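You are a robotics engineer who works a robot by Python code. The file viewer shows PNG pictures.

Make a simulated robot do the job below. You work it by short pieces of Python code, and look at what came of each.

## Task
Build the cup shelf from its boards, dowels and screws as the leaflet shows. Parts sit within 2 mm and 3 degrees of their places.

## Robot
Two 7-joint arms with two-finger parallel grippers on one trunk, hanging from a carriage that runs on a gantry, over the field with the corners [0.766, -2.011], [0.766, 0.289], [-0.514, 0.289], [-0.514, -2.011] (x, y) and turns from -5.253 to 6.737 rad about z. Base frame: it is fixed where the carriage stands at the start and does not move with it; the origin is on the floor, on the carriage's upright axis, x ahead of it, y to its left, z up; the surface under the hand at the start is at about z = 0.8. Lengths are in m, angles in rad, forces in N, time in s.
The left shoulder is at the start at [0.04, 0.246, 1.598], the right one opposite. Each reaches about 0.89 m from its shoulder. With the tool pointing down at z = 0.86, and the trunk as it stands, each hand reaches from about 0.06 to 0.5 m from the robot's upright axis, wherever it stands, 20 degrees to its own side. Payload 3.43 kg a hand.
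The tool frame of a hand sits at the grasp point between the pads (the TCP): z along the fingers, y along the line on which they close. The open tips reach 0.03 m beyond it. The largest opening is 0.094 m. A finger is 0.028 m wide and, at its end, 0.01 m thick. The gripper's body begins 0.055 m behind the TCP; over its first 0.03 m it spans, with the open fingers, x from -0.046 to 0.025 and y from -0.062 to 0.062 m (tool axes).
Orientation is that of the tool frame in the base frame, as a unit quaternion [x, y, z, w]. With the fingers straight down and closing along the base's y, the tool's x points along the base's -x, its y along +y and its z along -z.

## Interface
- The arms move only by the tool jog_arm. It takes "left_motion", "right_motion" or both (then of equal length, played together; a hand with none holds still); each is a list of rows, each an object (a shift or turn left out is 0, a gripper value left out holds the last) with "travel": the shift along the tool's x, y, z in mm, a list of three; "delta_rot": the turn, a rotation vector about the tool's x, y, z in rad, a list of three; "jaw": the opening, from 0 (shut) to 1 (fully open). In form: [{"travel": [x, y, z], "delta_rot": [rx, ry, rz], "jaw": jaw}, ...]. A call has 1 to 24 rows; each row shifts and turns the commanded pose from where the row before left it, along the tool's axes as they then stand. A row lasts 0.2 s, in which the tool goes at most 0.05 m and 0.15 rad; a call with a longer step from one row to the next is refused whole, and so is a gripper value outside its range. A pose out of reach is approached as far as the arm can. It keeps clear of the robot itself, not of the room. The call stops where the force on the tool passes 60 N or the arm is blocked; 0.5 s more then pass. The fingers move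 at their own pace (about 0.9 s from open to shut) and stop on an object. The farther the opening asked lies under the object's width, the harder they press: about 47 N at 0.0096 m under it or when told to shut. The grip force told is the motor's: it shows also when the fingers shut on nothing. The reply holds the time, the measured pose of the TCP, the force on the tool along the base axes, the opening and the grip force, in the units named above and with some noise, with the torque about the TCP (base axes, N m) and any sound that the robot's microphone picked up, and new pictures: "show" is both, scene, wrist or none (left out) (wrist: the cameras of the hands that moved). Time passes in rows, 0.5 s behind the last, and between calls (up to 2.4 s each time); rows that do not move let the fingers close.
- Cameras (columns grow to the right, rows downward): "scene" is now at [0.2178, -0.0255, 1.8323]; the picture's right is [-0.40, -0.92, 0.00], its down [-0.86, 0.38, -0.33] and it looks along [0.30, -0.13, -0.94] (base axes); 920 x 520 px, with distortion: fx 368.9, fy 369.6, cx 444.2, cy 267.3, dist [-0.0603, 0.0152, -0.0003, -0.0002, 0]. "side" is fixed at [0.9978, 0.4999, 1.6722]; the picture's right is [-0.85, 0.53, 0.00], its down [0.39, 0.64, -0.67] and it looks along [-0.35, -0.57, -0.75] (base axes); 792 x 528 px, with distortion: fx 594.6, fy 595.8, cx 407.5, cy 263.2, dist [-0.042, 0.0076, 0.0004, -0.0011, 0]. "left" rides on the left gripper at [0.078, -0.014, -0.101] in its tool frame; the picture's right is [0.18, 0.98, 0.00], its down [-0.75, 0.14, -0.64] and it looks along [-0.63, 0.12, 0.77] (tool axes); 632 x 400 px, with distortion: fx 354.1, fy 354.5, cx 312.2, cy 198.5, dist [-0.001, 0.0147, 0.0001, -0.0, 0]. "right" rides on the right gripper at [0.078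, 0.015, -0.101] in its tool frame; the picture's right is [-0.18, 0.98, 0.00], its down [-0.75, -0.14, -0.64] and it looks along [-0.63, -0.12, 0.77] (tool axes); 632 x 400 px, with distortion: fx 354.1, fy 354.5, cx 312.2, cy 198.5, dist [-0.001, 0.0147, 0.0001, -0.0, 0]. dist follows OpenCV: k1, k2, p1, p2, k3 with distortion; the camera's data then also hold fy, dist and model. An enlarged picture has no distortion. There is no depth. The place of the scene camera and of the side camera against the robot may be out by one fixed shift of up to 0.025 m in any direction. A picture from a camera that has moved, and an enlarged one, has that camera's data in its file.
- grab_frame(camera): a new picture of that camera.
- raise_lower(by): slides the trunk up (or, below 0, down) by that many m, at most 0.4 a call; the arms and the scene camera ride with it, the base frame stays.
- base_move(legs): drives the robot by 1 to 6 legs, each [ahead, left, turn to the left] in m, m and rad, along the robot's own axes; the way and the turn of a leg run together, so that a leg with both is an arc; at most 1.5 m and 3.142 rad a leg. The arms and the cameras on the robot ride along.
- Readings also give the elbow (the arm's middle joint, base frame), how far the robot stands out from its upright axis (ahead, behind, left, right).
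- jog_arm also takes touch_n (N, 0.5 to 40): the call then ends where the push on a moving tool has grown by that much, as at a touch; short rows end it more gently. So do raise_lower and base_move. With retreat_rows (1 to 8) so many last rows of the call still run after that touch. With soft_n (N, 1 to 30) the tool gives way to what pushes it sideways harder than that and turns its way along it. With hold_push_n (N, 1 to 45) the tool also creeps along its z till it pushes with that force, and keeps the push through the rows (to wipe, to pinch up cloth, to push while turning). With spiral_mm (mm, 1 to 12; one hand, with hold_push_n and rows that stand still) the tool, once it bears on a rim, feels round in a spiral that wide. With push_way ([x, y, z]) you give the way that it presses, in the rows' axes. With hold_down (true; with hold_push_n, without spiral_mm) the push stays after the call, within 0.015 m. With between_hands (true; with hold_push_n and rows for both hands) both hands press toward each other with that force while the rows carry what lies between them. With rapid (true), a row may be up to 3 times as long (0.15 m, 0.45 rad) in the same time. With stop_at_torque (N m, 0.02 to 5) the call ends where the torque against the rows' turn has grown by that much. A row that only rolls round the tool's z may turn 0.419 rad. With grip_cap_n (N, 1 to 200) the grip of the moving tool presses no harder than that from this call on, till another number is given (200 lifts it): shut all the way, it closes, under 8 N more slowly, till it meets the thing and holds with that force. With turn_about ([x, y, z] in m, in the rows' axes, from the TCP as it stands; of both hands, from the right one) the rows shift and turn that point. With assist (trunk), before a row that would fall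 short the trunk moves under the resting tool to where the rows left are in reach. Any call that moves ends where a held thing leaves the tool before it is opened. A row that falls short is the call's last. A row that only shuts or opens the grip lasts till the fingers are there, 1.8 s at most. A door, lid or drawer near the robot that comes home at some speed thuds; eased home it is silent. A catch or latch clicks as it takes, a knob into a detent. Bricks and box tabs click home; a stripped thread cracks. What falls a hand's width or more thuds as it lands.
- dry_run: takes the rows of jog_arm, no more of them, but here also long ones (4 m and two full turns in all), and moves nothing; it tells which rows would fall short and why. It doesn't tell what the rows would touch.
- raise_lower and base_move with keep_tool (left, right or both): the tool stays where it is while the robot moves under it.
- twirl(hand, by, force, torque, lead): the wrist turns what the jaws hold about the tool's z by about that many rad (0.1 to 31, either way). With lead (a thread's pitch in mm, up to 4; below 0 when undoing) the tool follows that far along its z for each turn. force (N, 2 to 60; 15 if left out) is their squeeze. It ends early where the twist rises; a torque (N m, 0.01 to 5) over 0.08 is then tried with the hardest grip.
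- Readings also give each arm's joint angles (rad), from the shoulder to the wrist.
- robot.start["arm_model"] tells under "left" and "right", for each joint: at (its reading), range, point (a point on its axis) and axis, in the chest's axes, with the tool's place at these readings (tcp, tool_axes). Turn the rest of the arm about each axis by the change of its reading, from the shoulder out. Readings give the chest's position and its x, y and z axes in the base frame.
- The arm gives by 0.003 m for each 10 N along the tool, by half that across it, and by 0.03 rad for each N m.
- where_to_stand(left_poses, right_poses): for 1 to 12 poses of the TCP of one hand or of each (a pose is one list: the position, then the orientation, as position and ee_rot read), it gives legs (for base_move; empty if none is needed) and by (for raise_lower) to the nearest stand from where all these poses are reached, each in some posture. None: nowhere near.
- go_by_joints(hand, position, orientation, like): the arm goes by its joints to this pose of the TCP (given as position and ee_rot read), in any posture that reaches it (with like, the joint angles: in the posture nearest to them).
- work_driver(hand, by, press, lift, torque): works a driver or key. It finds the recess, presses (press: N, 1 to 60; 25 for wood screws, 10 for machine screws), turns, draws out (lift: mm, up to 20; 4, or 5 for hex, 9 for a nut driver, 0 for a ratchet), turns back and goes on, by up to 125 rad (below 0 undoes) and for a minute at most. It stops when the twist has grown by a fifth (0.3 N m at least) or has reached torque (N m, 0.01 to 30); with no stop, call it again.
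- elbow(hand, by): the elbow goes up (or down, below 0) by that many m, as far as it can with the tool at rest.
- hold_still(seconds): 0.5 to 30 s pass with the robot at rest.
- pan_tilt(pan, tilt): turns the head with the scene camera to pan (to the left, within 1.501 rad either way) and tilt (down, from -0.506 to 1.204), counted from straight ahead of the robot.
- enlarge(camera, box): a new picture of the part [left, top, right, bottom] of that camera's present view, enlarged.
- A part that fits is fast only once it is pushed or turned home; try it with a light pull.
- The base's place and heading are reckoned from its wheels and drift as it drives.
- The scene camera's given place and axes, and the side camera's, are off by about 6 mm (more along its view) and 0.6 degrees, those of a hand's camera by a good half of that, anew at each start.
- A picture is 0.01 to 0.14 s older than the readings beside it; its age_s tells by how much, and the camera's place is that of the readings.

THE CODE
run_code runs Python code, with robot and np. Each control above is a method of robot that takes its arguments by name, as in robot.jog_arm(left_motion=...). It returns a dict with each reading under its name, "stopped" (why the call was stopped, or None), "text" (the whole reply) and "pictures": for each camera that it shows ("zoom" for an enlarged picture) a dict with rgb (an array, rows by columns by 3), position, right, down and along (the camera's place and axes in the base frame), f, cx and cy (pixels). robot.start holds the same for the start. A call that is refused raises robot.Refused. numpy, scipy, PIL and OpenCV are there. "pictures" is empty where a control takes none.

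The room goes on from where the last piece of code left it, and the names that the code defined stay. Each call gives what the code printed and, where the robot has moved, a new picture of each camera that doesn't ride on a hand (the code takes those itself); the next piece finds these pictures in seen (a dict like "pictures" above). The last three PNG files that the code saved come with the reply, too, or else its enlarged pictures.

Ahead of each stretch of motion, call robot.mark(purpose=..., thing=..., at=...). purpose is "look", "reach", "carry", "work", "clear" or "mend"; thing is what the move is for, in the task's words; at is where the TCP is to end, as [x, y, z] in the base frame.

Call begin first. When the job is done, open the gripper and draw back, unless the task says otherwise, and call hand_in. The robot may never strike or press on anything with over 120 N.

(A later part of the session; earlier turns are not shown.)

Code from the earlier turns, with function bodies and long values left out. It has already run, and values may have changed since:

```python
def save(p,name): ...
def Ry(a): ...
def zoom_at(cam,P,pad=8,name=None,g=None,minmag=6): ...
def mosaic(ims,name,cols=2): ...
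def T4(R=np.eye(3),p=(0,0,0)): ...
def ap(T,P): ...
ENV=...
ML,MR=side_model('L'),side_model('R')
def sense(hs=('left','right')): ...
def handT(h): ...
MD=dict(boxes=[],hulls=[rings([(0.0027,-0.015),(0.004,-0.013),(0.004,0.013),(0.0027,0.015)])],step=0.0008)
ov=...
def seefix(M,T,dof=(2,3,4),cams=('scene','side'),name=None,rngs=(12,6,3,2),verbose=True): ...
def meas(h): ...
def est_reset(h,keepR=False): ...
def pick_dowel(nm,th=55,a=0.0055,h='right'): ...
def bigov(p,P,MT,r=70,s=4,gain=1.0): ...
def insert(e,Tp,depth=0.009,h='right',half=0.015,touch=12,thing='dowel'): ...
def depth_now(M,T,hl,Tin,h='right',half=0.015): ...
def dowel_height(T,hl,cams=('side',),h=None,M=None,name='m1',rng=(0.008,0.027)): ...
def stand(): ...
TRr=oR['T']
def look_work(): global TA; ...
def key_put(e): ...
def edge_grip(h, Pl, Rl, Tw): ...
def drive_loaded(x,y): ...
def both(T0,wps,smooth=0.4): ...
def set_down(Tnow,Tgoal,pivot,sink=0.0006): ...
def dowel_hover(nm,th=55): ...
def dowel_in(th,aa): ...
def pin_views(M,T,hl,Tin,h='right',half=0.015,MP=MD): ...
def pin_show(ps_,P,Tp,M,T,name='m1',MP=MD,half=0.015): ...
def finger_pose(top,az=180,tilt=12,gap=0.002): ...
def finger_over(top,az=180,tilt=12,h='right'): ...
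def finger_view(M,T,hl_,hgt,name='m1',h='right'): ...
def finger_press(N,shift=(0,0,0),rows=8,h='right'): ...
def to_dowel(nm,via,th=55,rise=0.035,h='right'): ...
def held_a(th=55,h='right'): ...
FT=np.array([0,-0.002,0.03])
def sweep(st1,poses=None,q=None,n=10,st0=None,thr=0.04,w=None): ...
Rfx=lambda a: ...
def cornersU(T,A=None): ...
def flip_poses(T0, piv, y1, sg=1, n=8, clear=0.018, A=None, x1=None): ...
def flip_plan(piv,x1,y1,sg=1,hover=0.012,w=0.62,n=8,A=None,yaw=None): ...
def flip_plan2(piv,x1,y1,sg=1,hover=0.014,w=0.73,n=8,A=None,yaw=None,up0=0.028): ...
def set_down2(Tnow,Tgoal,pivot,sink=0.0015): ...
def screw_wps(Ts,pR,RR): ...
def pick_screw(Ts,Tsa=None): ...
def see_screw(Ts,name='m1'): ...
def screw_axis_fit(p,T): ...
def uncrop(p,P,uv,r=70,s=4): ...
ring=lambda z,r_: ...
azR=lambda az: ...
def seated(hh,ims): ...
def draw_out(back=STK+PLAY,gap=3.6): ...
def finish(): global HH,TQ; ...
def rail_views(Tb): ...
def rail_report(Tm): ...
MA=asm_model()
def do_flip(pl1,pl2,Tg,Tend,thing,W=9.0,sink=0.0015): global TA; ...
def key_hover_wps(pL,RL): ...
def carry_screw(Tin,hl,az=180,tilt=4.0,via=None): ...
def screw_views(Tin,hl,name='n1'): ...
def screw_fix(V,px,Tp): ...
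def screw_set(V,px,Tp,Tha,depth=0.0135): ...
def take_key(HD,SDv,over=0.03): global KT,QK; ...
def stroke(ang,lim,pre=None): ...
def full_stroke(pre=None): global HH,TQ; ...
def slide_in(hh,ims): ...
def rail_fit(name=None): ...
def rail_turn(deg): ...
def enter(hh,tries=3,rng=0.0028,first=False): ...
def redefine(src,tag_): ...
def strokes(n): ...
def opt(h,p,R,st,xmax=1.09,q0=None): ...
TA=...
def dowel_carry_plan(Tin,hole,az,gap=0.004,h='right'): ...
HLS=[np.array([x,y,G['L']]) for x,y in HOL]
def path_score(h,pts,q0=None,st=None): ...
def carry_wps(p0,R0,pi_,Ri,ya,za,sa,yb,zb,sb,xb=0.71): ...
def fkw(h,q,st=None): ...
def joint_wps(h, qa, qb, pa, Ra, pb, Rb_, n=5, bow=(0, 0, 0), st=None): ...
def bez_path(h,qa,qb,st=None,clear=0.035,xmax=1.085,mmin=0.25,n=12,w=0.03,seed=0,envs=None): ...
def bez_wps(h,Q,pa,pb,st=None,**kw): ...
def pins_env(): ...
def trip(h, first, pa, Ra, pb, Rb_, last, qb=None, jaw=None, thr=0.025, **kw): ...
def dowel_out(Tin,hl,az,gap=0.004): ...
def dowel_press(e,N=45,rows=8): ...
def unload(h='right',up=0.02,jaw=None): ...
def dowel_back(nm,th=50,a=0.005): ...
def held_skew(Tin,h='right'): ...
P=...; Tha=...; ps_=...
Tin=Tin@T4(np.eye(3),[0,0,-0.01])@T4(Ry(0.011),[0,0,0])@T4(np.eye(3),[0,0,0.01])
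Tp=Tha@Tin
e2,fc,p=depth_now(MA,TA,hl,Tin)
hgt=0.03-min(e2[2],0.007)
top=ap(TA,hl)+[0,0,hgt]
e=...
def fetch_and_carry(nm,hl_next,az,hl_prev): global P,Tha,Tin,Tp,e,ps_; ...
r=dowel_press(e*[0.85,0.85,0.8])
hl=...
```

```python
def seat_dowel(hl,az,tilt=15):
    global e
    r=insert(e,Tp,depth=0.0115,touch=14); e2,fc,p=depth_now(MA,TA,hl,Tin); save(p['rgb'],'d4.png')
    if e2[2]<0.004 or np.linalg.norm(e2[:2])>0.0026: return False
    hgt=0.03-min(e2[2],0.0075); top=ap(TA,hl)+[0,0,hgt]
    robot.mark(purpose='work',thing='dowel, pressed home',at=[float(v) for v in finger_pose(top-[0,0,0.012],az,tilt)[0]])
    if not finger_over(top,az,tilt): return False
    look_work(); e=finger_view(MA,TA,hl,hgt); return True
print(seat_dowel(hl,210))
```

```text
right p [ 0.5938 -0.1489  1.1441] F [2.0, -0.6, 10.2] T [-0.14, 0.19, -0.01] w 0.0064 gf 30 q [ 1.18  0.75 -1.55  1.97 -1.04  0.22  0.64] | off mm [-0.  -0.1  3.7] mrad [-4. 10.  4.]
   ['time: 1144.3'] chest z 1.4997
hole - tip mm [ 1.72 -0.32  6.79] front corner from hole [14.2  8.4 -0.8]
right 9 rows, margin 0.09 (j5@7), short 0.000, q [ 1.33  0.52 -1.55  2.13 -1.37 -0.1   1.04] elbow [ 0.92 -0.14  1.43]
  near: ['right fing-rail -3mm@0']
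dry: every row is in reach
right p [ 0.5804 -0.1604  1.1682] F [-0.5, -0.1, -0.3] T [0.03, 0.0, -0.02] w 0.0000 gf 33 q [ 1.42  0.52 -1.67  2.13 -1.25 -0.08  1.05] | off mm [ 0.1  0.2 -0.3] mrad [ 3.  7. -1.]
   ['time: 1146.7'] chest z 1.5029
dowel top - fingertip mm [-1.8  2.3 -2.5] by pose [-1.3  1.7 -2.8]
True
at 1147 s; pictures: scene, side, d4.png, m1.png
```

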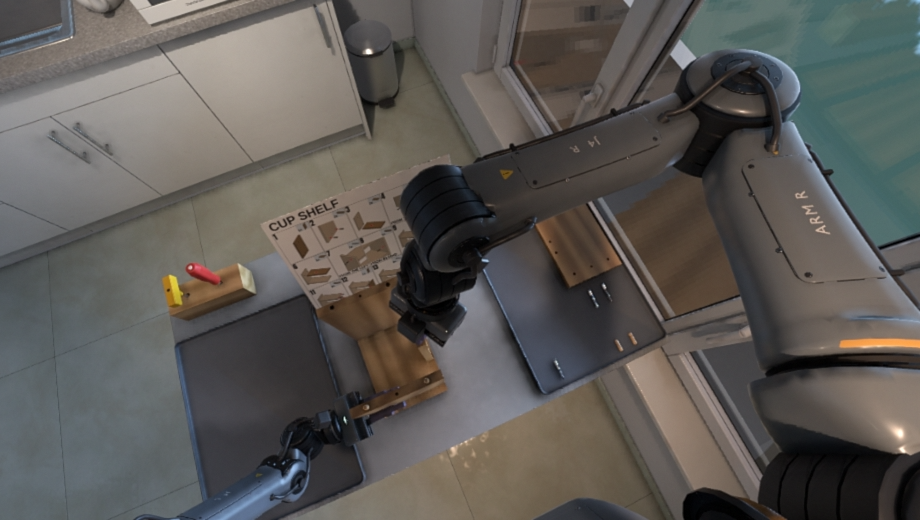

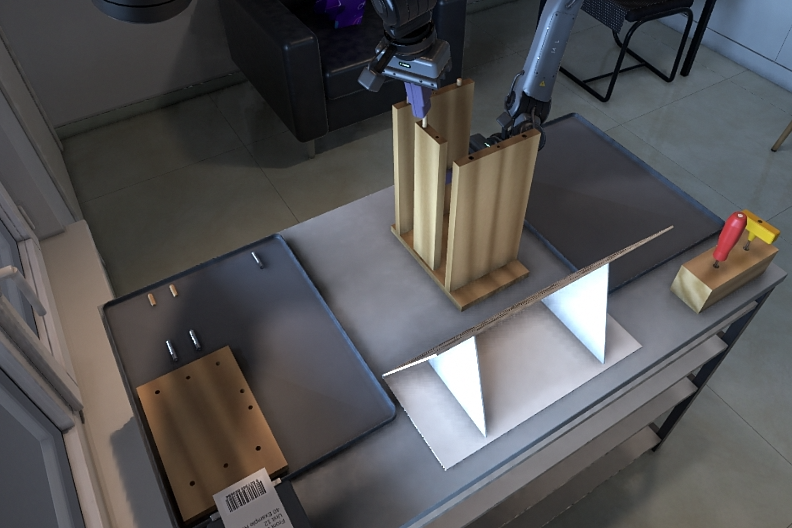

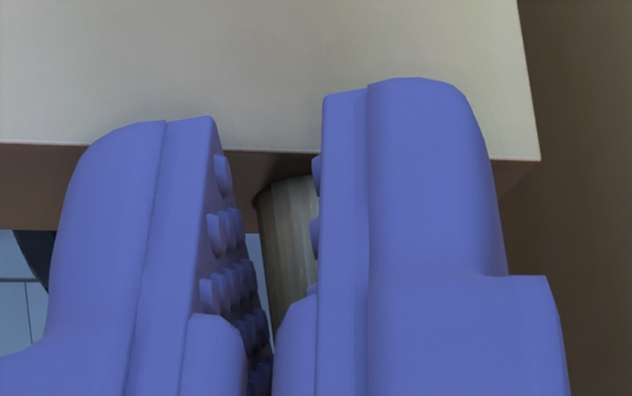

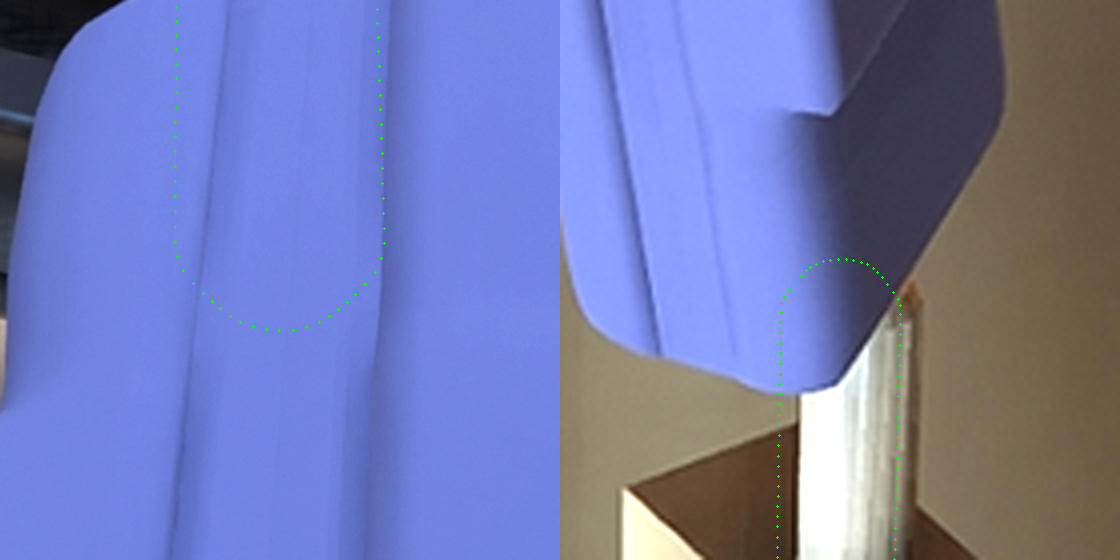

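```python
r=dowel_press(e+[-0.0003,0.0003,0])
if not r['stopped']:
    print(fetch_and_carry('n4',HLS[1],190,HLS[4])); hl=HLS[1]
```

```text
right p [ 0.5776 -0.1559  1.1536] F [4.0, -2.6, 41.5] T [-0.22, 0.17, -0.03] w 0.0000 gf 33 q [ 1.39  0.51 -1.68  2.09 -1.23 -0.1   1.  ] | off mm [ 0.8 -0.5 13.7] mrad [-4.  9.  3.]
   ['time: 1149.3'] chest z 1.5031
sank 14.6 mm; fingertip over the end 11.1 mm [-4.1, 0.5, -5.3]
   path cost 1.08 [ 1.4   0.76 -1.3   0.53 -0.59 -0.64  0.09]
right 20 rows, margin 0.21 (j5@16), short 0.000, q [-0.06  0.93 -1.91  1.07  1.23 -0.23 -1.6 ] elbow [ 1.03 -0.47  1.28]
  near: ['right fing-trayR 8mm@19', 'right fing-rimR 10mm@19', 'right fing-table 12mm@19', 'right fing-pins 13mm@0', 'right fing-rail 25mm@0']
dry: every row is in reach
right p [ 1.0207 -0.357   0.8389] F [-0.9, -0.4, 0.1] T [0.0, 0.01, 0.0] w 0.0260 gf 0 q [-0.02  0.92 -2.    1.05  1.25 -0.27 -1.56] | off mm [ 0.8 -0.4 -3.1] mrad [-2.  5. -1.]
   ['time: 1154.6'] chest z 1.5034
stands out mm [8.]
   dowel seen [-1.2  1.2  0. ] score 0.12
aim [ 1.0186 -0.3555  0.834 ] from [ 1.0202 -0.3569  0.8395]
right p [ 1.0178 -0.3559  0.8338] F [-0.2, -0.1, -0.1] T [0.0, 0.01, 0.0] w 0.0260 gf 0 q [-0.02  0.9  -1.99  1.03  1.24 -0.28 -1.56] | off mm [-0.8 -0.3  2.8] mrad [-1.  4. -1.]
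   ['time: 1156.5', "stopped in row 5 (right hand): the force on the tool changed by as much as was asked; the commanded pose now lies on the row's line, as far along as the tool got"] chest z 1.5033
   dowel seen [-0.2 -1.4  0. ] score 0.13
a 5.3 mm, lateral 0.8 mm, corner z 0.8042
right p [ 1.0177 -0.3562  0.8339] F [-0.1, -0.4, 0.5] T [0.01, 0.0, 0.03] w 0.0062 gf 30 q [-0.02  0.9  -1.99  1.03  1.24 -0.28 -1.56] | off mm [-0.1 -0.3  0.1] mrad [-1.  4. -1.]
   ['time: 1157.8'] chest z 1.5034
held: a 4.7 mm
skew -3.7 deg, y0 0.1 dz 0.2
   path cost 1.30 [ 0.99  0.19 -0.23  0.58 -0.24  0.14  0.08]
right 30 rows, margin 0.22 (j5@0), short 0.000, q [ 1.04  0.43 -1.28  1.68 -1.1  -0.05  0.87] elbow [ 0.9  -0.16  1.35]
  near: ['right held-pins -8mm@29', 'right fing-pins -1mm@29', 'right held-shB 4mm@29', 'right held-trayR 9mm@0', 'right fing-trayR 10mm@0', 'right fing-shB 11mm@29', 'right fing-rimR 12mm@0', 'right held-table 13mm@0', 'right fing-table 14mm@0', 'right held-rimR 16mm@0']
dry: every row is in reach
right p [ 0.4771 -0.0548  1.1548] F [0.1, 0.5, 0.1] T [0.0, -0.01, 0.0] w 0.0062 gf 30 q [ 1.23  0.45 -1.54  1.71 -0.89  0.05  0.98] | off mm [-0.8 -1.5 -2.3] mrad [ 0. -4.  1.]
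   ['time: 1164.6'] chest z 1.5028
hole-tip [-0.09  1.2  -2.84] [ 0.001   0.0818 -0.9966] by pose [ 0.68  1.37 -1.97]
True
at 1165 s; pictures: scene, side, m2.png, m1.png
```

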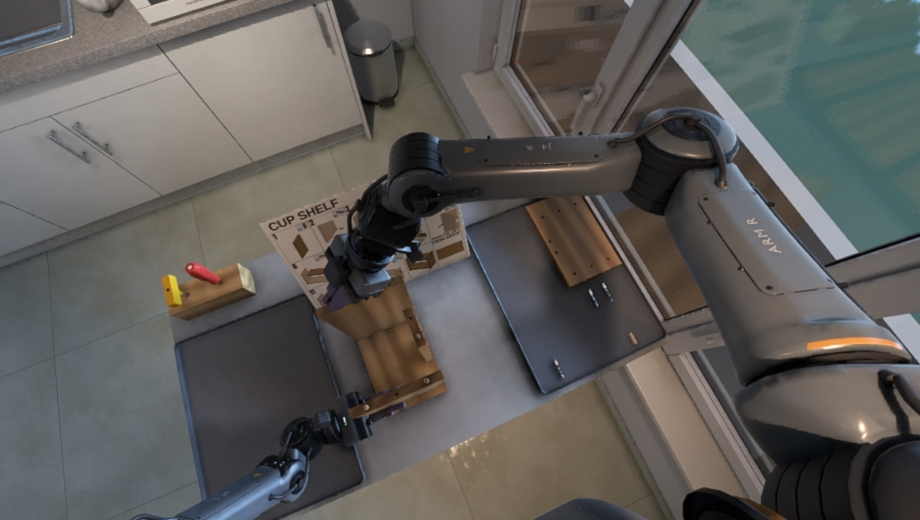

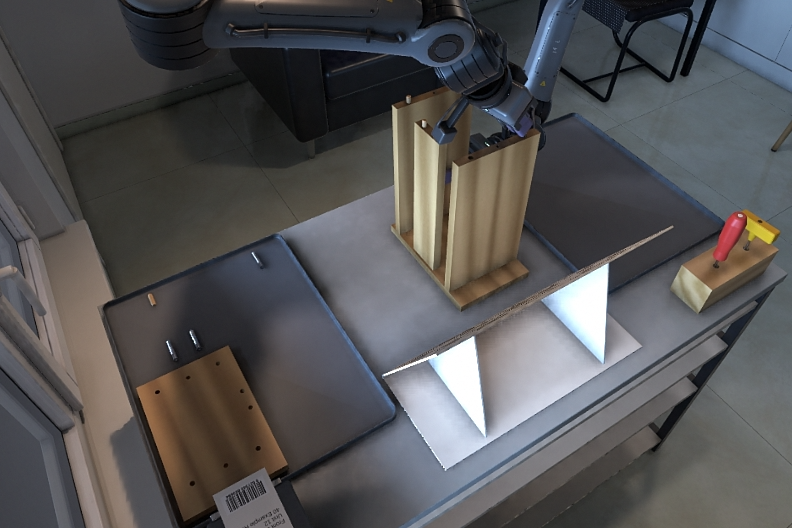

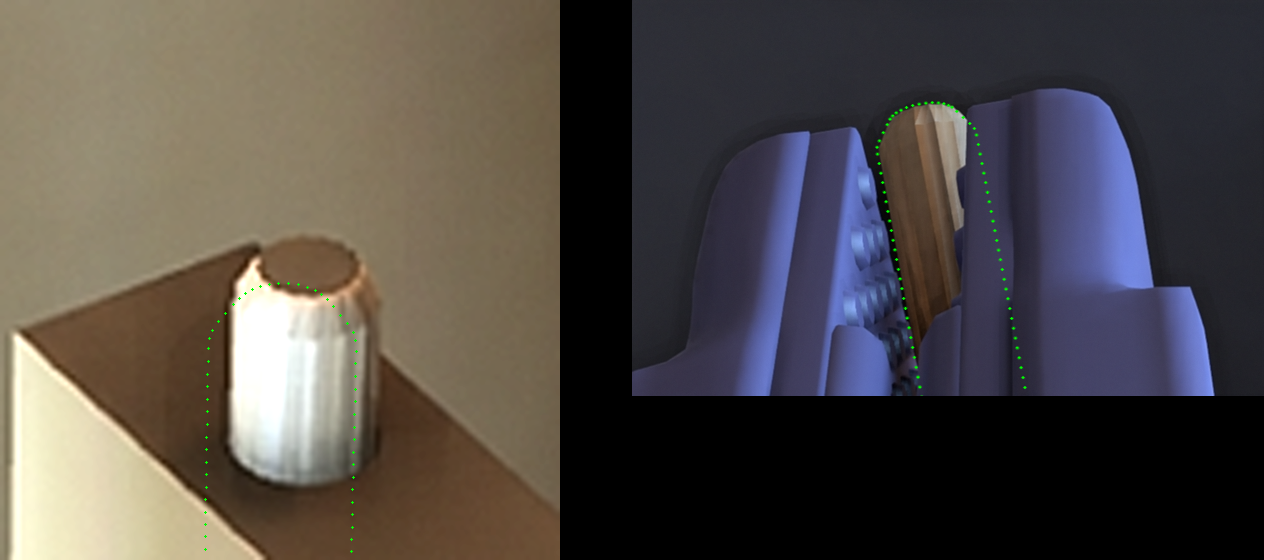

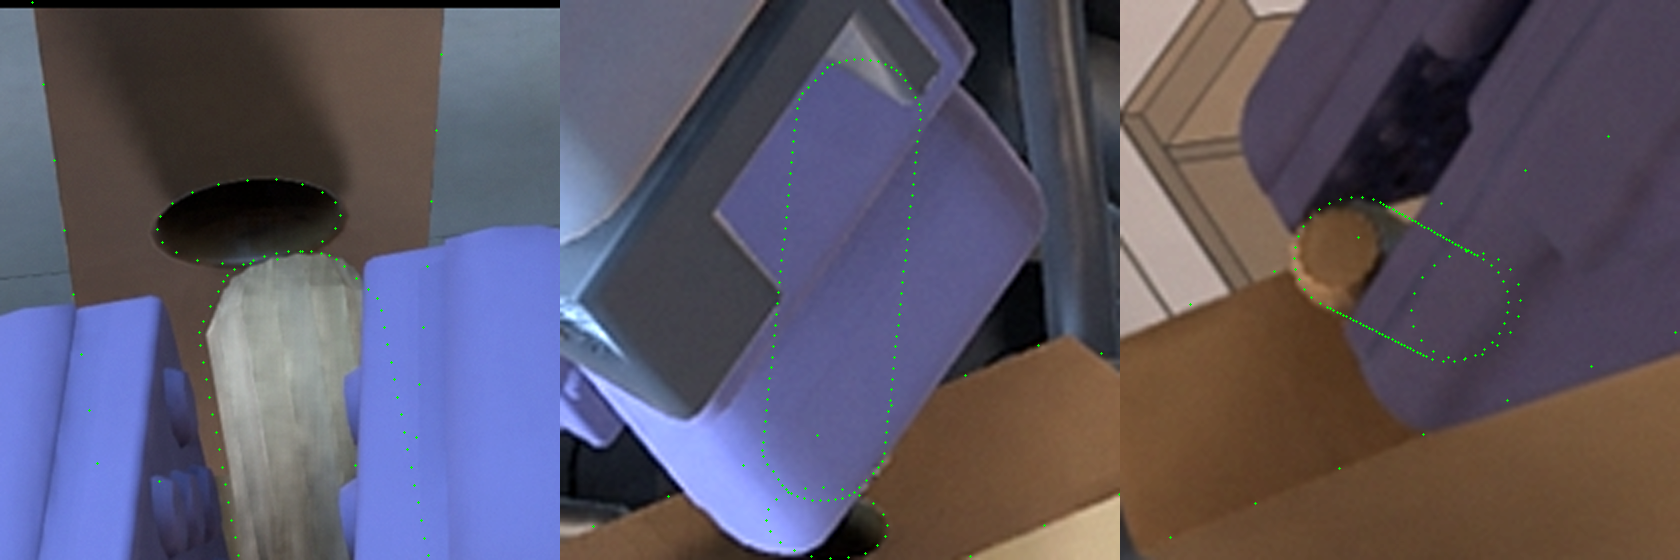

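```python
Tin=Tin@T4(np.eye(3),[0,0,-0.01])@T4(Ry(0.008),[0,0,0])@T4(np.eye(3),[0,0,0.01]); Tp=Tha@Tin; e=ap(TA,hl)-ap(Tp,[0,0,0.015])
print(seat_dowel(hl,190))
```

```text
right p [ 0.4774 -0.0506  1.1458] F [2.2, -2.2, 8.7] T [0.01, 0.05, 0.07] w 0.0062 gf 30 q [ 1.21  0.43 -1.56  1.62 -0.89  0.14  0.96] | off mm [ 0.4 -0.4  5.3] mrad [ 5. 13.  4.]
   ['time: 1168.1'] chest z 1.5057
hole - tip mm [0.95 0.11 6.99] front corner from hole [17.   1.7  0.1]
right 9 rows, margin 0.17 (j5@7), short 0.000, q [ 1.38  0.16 -1.57  1.58 -1.29 -0.1   1.21] elbow [ 0.8  -0.11  1.44]
  near: ['right fing-shB -2mm@0']
dry: every row is in reach
right p [ 0.4602 -0.0561  1.1704] F [-0.3, -0.3, -1.0] T [0.03, -0.02, 0.01] w 0.0000 gf 32 q [ 1.43  0.15 -1.63  1.59 -1.24 -0.06  1.24] | off mm [0.3 0.2 2.1] mrad [-4.  4. -5.]
   ['time: 1170.2'] chest z 1.5056
dowel top - fingertip mm [-0.4  0.9 -5. ] by pose [-0.6  0.1 -5.1]
True
at 1170 s; pictures: scene, side, d4.png, m1.png
```

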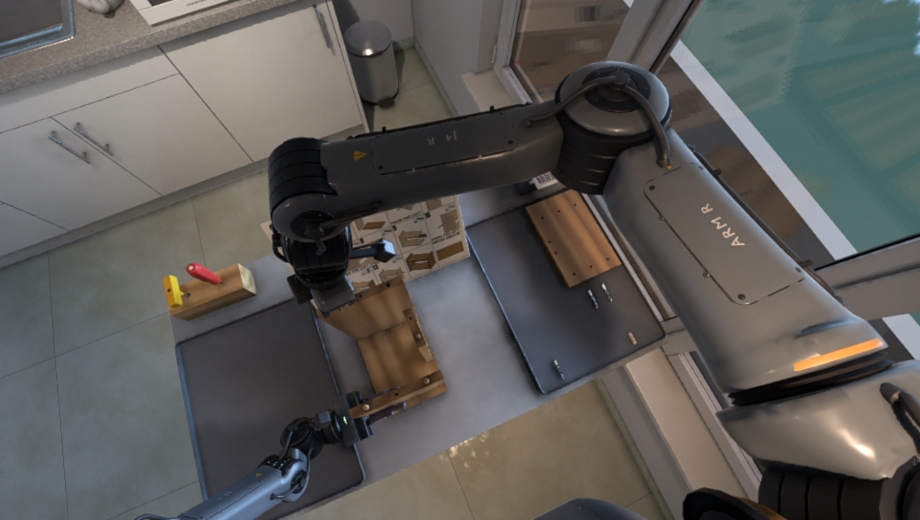

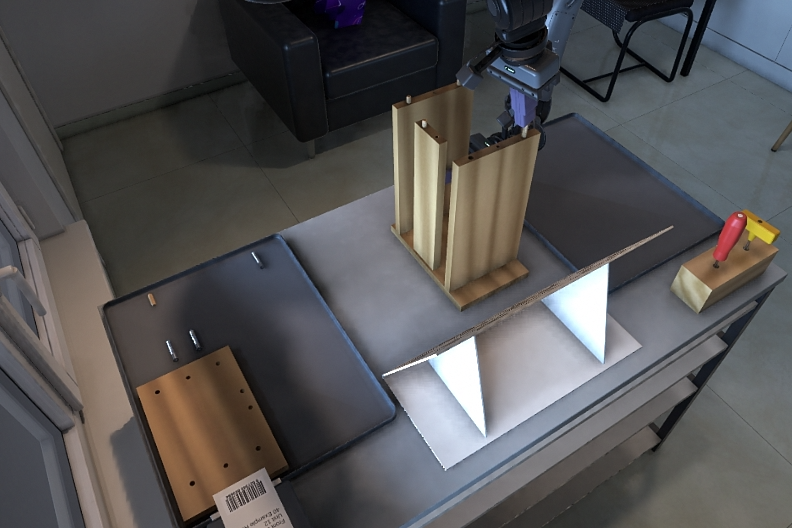

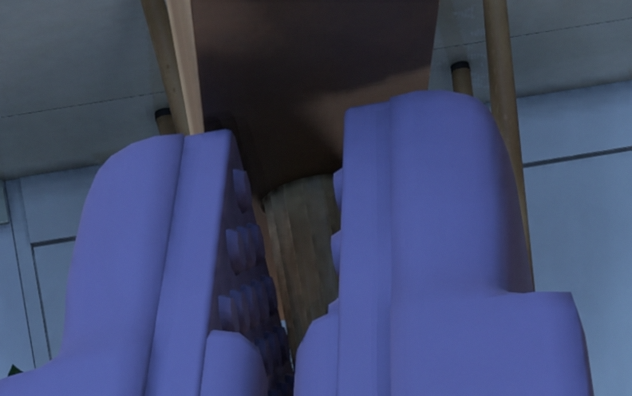

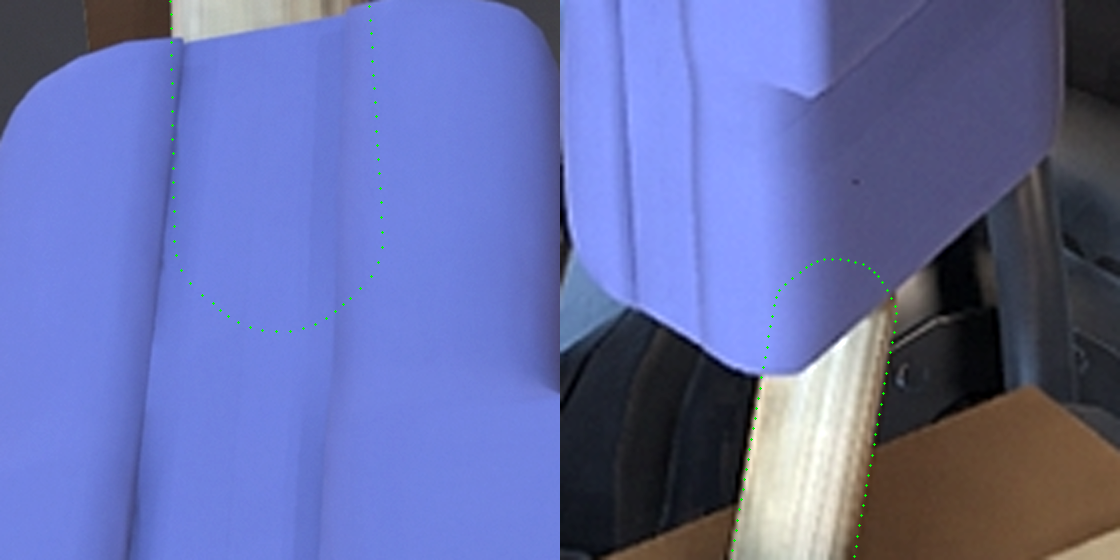

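```python
r=dowel_press(e+[0,0,0.0005])
if not r['stopped']:
    print(fetch_and_carry('n5',HLS[3],190,HLS[1])); hl=HLS[3]
```

```text
right p [ 0.4604 -0.0553  1.1532] F [4.8, -2.3, 40.7] T [-0.11, 0.1, -0.05] w 0.0000 gf 32 q [ 1.4   0.16 -1.65  1.58 -1.2  -0.09  1.21] | off mm [ 1.  -0.5 13.4] mrad [ 6. 15. -1.]
   ['time: 1172.2'] chest z 1.5054
sank 17.2 mm; fingertip over the end 10.8 mm [0.1, -4.4, -3.1]
   path cost 1.33 [ 1.24  0.56 -0.98  0.32 -0.02 -0.38 -0.22]
right 26 rows, margin 0.23 (j5@22), short 0.000, q [-0.09  0.94 -1.9   0.93  1.21 -0.17 -1.48] elbow [ 1.04 -0.47  1.28]
  near: ['right fing-pins 7mm@0', 'right fing-trayR 8mm@25', 'right fing-rimR 10mm@25', 'right fing-table 12mm@25', 'right fing-shB 19mm@0', 'right fing-sideR 24mm@17']
dry: every row is in reach
right p [ 1.0621 -0.3573  0.8406] F [0.0, -0.1, 0.0] T [0.0, 0.0, 0.02] w 0.0261 gf 0 q [-0.03  0.92 -2.01  0.93  1.24 -0.23 -1.44] | off mm [ 0.2 -0.6 -1.4] mrad [-4.  3. -0.]
   ['time: 1180.9'] chest z 1.5057
stands out mm [10.6]
   dowel seen [0.2 0.8 0. ] score 0.16
aim [ 1.0618 -0.356   0.834 ] from [ 1.0619 -0.3572  0.8409]
right p [ 1.0632 -0.3562  0.8348] F [0.2, -0.3, 0.3] T [0.01, 0.01, 0.0] w 0.0261 gf 0 q [-0.04  0.9  -1.99  0.88  1.23 -0.22 -1.42] | off mm [ 1.5 -0.2  3.8] mrad [-4.  2. -0.]
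   ['time: 1183.4', "stopped in row 7 (right hand): the force on the tool changed by as much as was asked; the commanded pose now lies on the row's line, as far along as the tool got"] chest z 1.5056
   dowel seen [-1.6 -1.   0. ] score 0.13
a 5.3 mm, lateral -2.0 mm, corner z 0.8054
right p [ 1.0629 -0.3562  0.8349] F [0.2, 0.1, 0.7] T [-0.02, 0.0, -0.02] w 0.0064 gf 30 q [-0.04  0.9  -1.99  0.88  1.22 -0.23 -1.42] | off mm [-0.4  0.1  0.1] mrad [-3.  2.  1.]
   ['time: 1184.8'] chest z 1.5057
held: a 5.4 mm
skew 1.4 deg, y0 -0.3 dz -0.0
   path cost 1.23 [ 0.91  0.25 -0.22  0.9  -0.12 -0.25 -0.06]
right 30 rows, margin 0.23 (j5@1), short 0.000, q [ 1.01  0.69 -1.24  1.79 -1.11  0.07  0.76] elbow [ 0.97 -0.2   1.36]
  near: ['right held-pins -8mm@29', 'right fing-pins -1mm@29', 'right held-shB 4mm@29', 'right held-trayR 10mm@0', 'right fing-shB 11mm@29', 'right fing-trayR 11mm@0', 'right fing-rimR 13mm@0', 'right held-table 14mm@0', 'right fing-table 15mm@0', 'right held-rimR 15mm@0']
dry: every row is in reach
right p [ 0.5785 -0.0524  1.1543] F [0.1, 0.5, 0.5] T [0.0, -0.01, 0.04] w 0.0064 gf 30 q [ 1.21  0.71 -1.53  1.81 -0.91  0.15  0.85] | off mm [-3.  -1.  -1.9] mrad [ 4. -3.  8.]
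   ['time: 1191.6'] chest z 1.5046
hole-tip [ 0.76  0.35 -3.42] [ 0.0077 -0.0167 -0.9998] by pose [ 3.33  0.65 -2.09]
True
at 1192 s; pictures: scene, side, m2.png, m1.png
```

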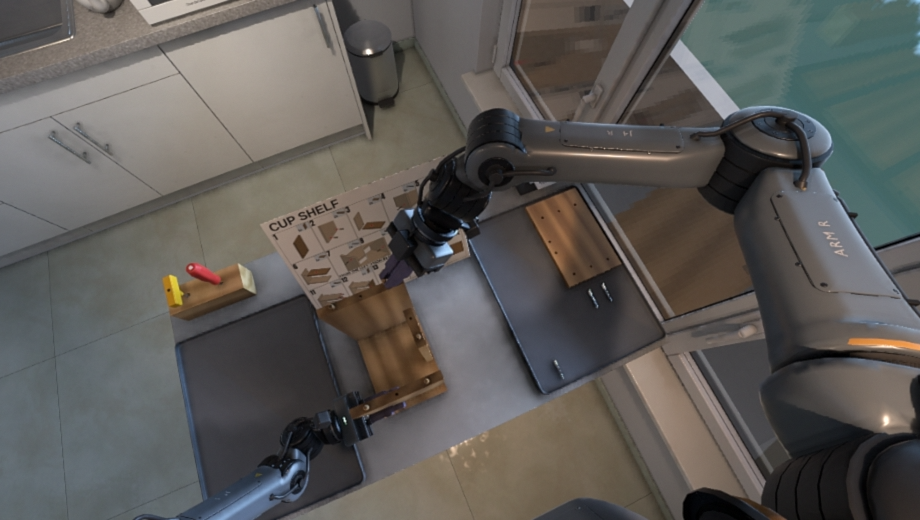

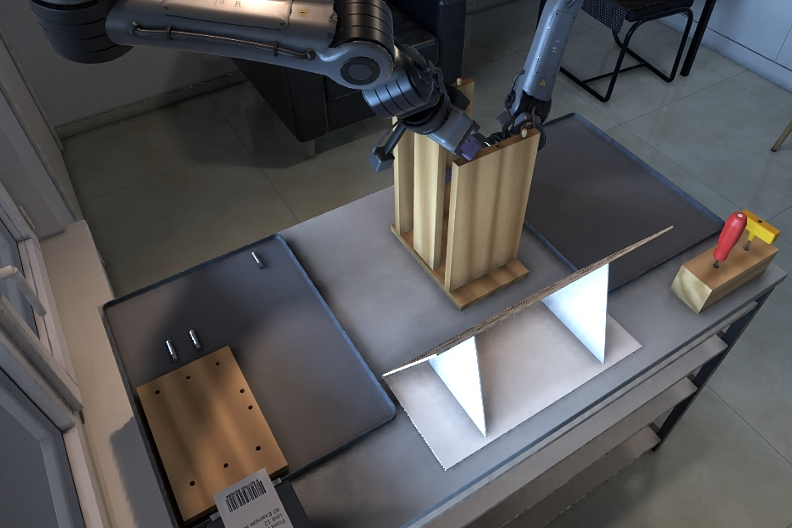

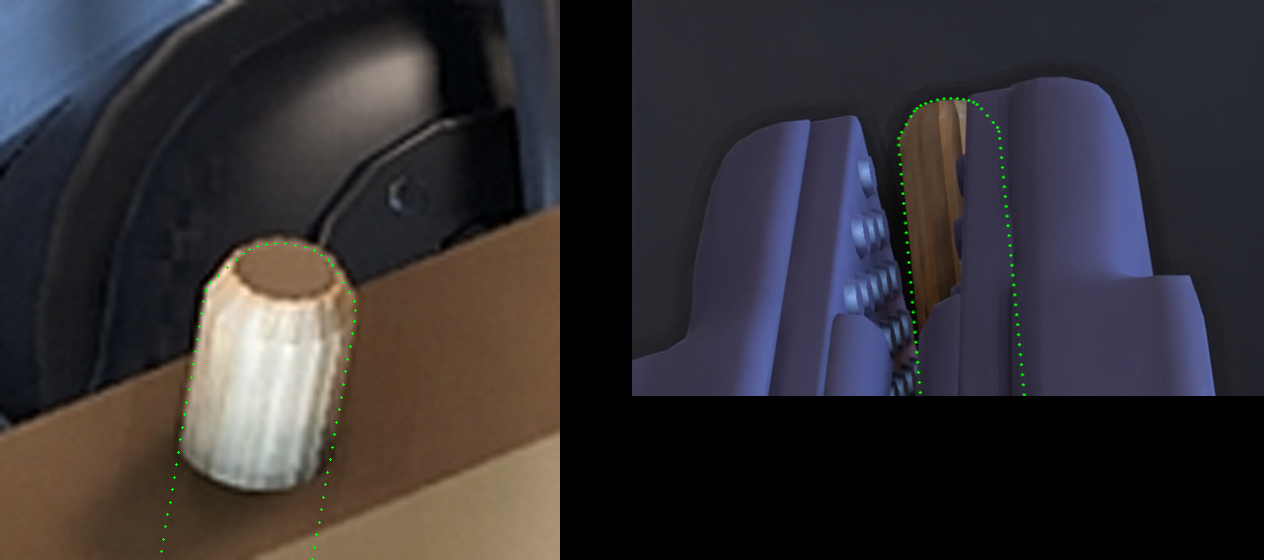

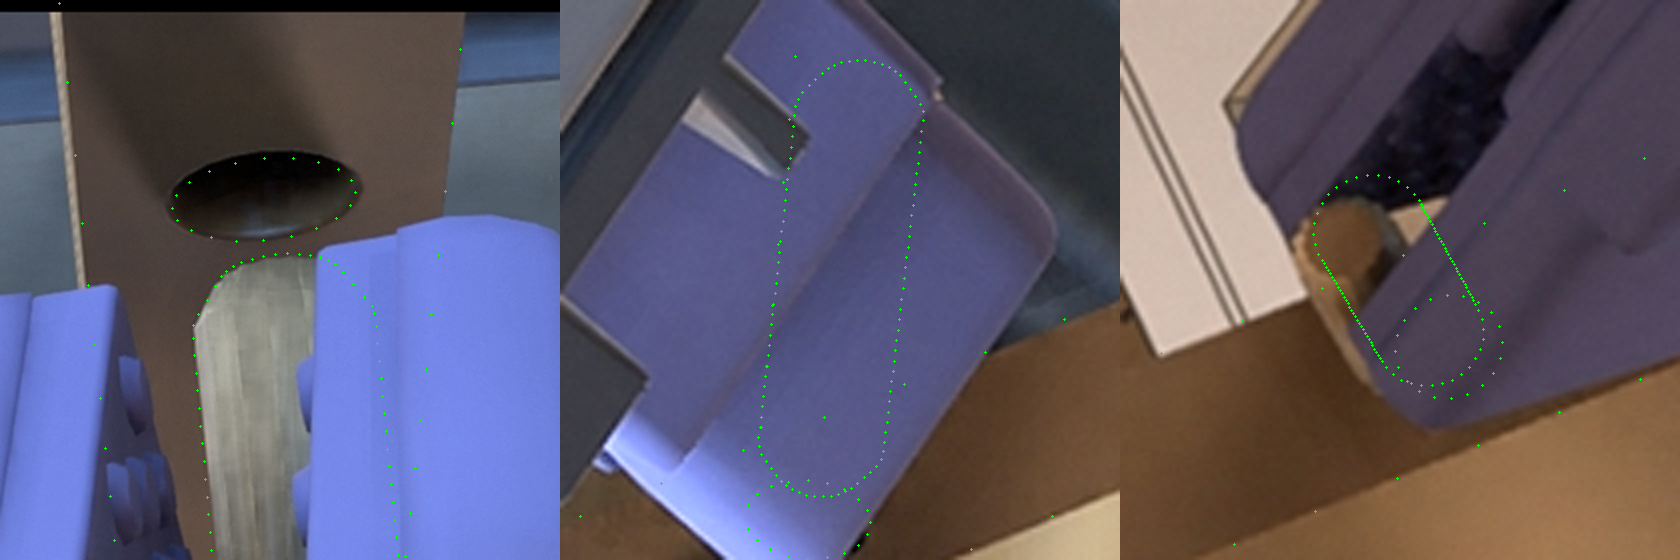

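```python
e=np.array([0.0028,0.0007,-0.0025])
print(seat_dowel(hl,190))
```

```text
right p [ 0.5824 -0.0519  1.1457] F [1.2, -1.2, 2.8] T [0.02, 0.01, 0.01] w 0.0063 gf 30 q [ 1.19  0.72 -1.53  1.8  -0.89  0.15  0.81] | off mm [0.3 0.6 5.2] mrad [-3.  7.  5.]
   ['time: 1194.8', "stopped in row 12 (right hand): the force on the tool changed by as much as was asked; the commanded pose now lies on the row's line, as far along as the tool got"] chest z 1.5045
hole - tip mm [-5.25 -0.74  4.88] front corner from hole [22.8  3.6  1.5]
False
at 1195 s; pictures: scene, side, d4.png
```

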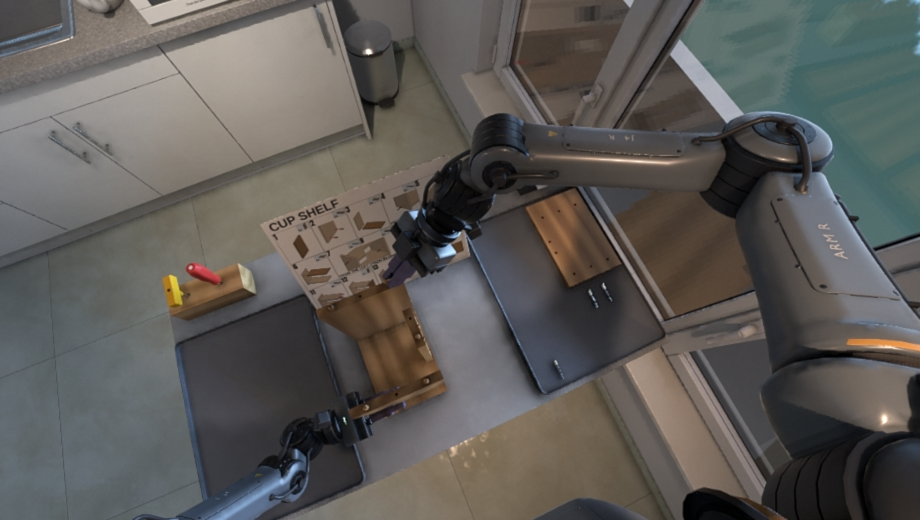

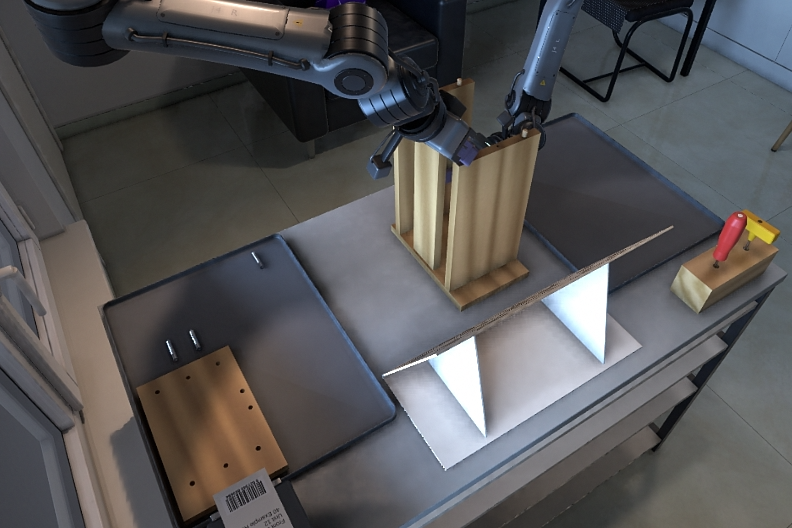

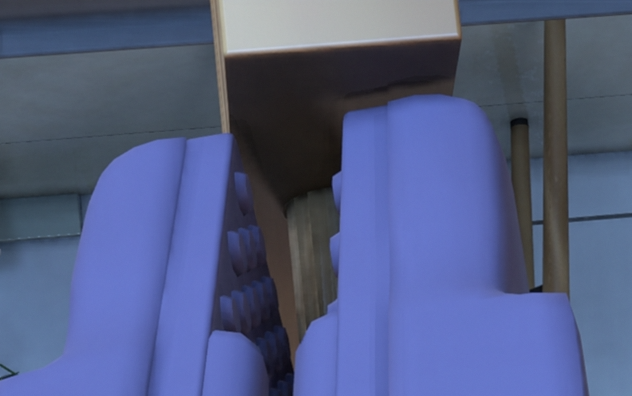

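```python
look_work(); print(np.round(1000*(ap(TA,hl)-ap(handT('right')@Tin,[0,0,0.015])),2))
top=ap(TA,hl)+[0,0,0.024]; Td=T4(np.eye(3),top-[0,0,0.015]); mosaic([bigov(zoom_at(c,[top],5),[top],[(MD,Td)],gain=1.5) for c in ('scene','side')],'m3')
```

```text
[-0.97  1.06  5.73]
at 1195 s; pictures: m3.png
```

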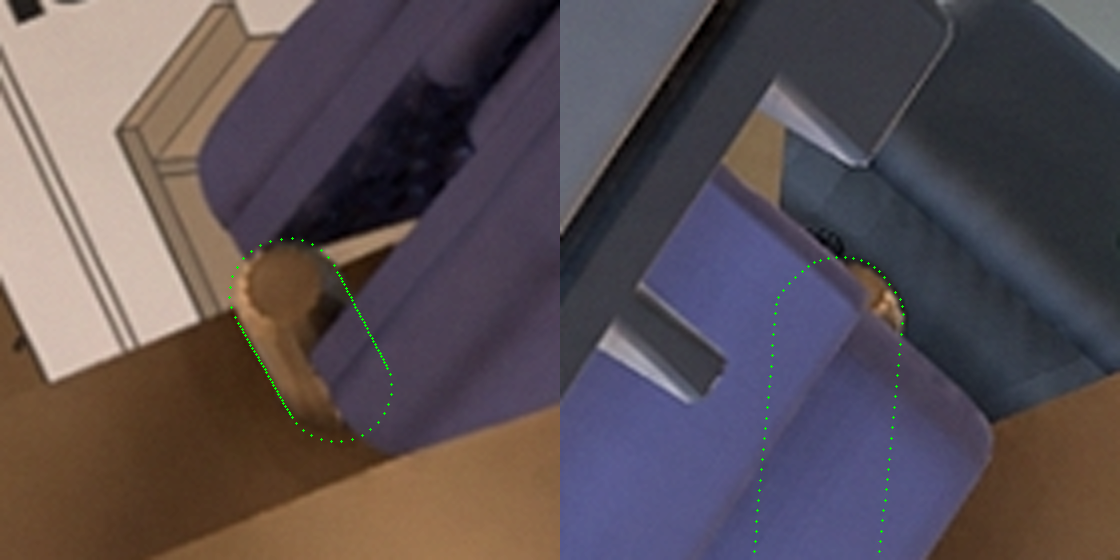

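```python
hgt=0.0237; top=ap(TA,hl)+[0,0,hgt]; est_reset('right',True)
robot.mark(purpose='work',thing='dowel, pressed home',at=[float(v) for v in finger_pose(top-[0,0,0.012],190,15)[0]])
if finger_over(top,190,15):
    look_work(); e=finger_view(MA,TA,hl,hgt); ep=top-ap(handT('right'),FT)
    if np.linalg.norm((e-ep)[:2])<0.003 and np.linalg.norm(ep[:2])<0.004: r=dowel_press(0.4*e+0.6*ep)
```

```text
right 9 rows, margin 0.15 (j5@7), short 0.000, q [ 1.35  0.45 -1.53  1.8  -1.32 -0.1   1.13] elbow [ 0.9  -0.13  1.44]
  near: ['right fing-shB -0mm@0']
dry: every row is in reach
right p [ 0.5623 -0.0564  1.1694] F [0.7, 0.0, -0.1] T [0.03, 0.01, 0.05] w 0.0000 gf 33 q [ 1.44  0.44 -1.66  1.8  -1.22 -0.04  1.17] | off mm [-0.7 -0.1  0.5] mrad [-1. -4. -7.]
   ['time: 1197.6'] chest z 1.5079
dowel top - fingertip mm [-1.4 -0.  -2. ] by pose [ 0.6  0.1 -2.9]
right p [ 0.5639 -0.0549  1.1532] F [3.4, -3.9, 40.1] T [-0.13, 0.16, 0.05] w 0.0000 gf 33 q [ 1.41  0.45 -1.67  1.79 -1.18 -0.07  1.14] | off mm [ 0.7 -0.8 13.2] mrad [ 5. 14.  2.]
   ['time: 1199.7'] chest z 1.5078
sank 16.1 mm; fingertip over the end 10.9 mm [-0.3, -4.4, -4.7]
at 1200 s; pictures: scene, side, m1.png
```

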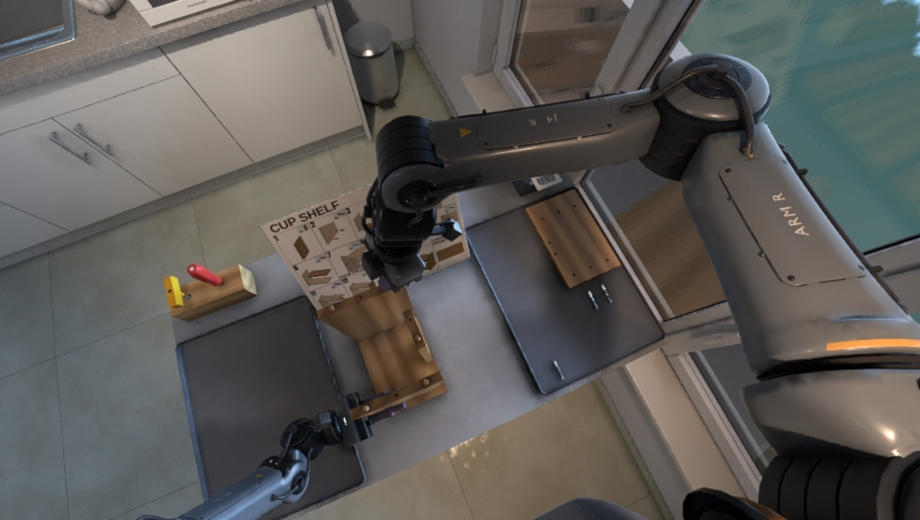

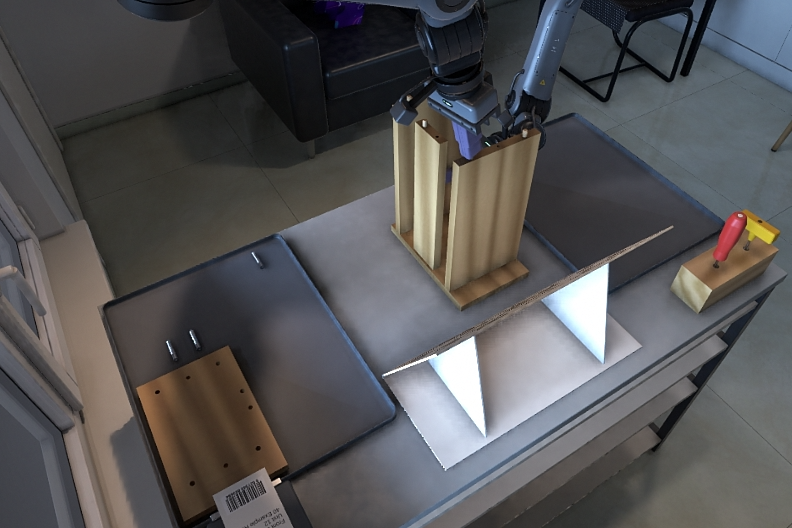

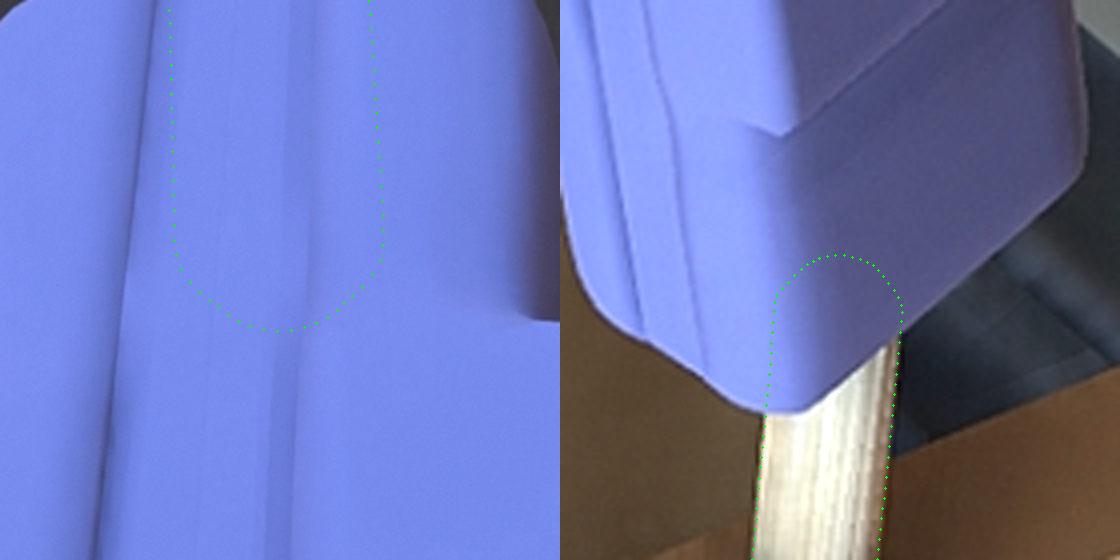

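```python
robot.mark(purpose='clear',thing='dowel',at=[float(v) for v in meas('right')[0]+[0,0,0.025]]); unload(up=0.025); look_work()
TRr=seefix(MR,TRr,rngs=(8,4,2)); print(TRr)
print(ENV['printer'],ENV['window'],ENV['sill'])
Pp=[[0.97,0.1,0.8],[1.12,0.2,0.91],[1.15,0.0,0.82],[0.97,0.2,0.91]]
pa_=zoom_at('scene',Pp,10); pb_=zoom_at('side',Pp,10); T_,lo,hi=ENV['printer']; Mp=dict(boxes=[(lo,hi)],holes=[],wood=False)
mosaic([ov(pa_,(Mp,T_),(MR,TRr)),ov(pb_,(Mp,T_),(MR,TRr))],'m2')
```

```text
scene 289 pts, median |e| 0.40 px
   side 250 pts, median |e| 0.37 px
  pose [ 1.056  -0.0255  0.82  ] euler zyx deg [179.94   0.   180.  ]
[[-1.      0.001   0.      1.056 ]
 [ 0.001   1.      0.     -0.0255]
 [ 0.      0.     -1.      0.82  ]
 [ 0.      0.      0.      1.    ]]
(array([[1., 0., 0., 0.],
       [0., 1., 0., 0.],
       [0., 0., 1., 0.],
       [0., 0., 0., 1.]]), [0.97, 0.1, 0.798], [1.11, 0.26, 0.908]) (array([[1., 0., 0., 0.],
       [0., 1., 0., 0.],
       [0., 0., 1., 0.],
       [0., 0., 0., 1.]]), [1.19, -2, 0], [1.5, 1, 2.5]) (array([[1., 0., 0., 0.],
       [0., 1., 0., 0.],
       [0., 0., 1., 0.],
       [0., 0., 0., 1.]]), [1.06, -2, 0.55], [1.5, 1, 0.68])
at 1201 s; pictures: scene, side, m2.png
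```

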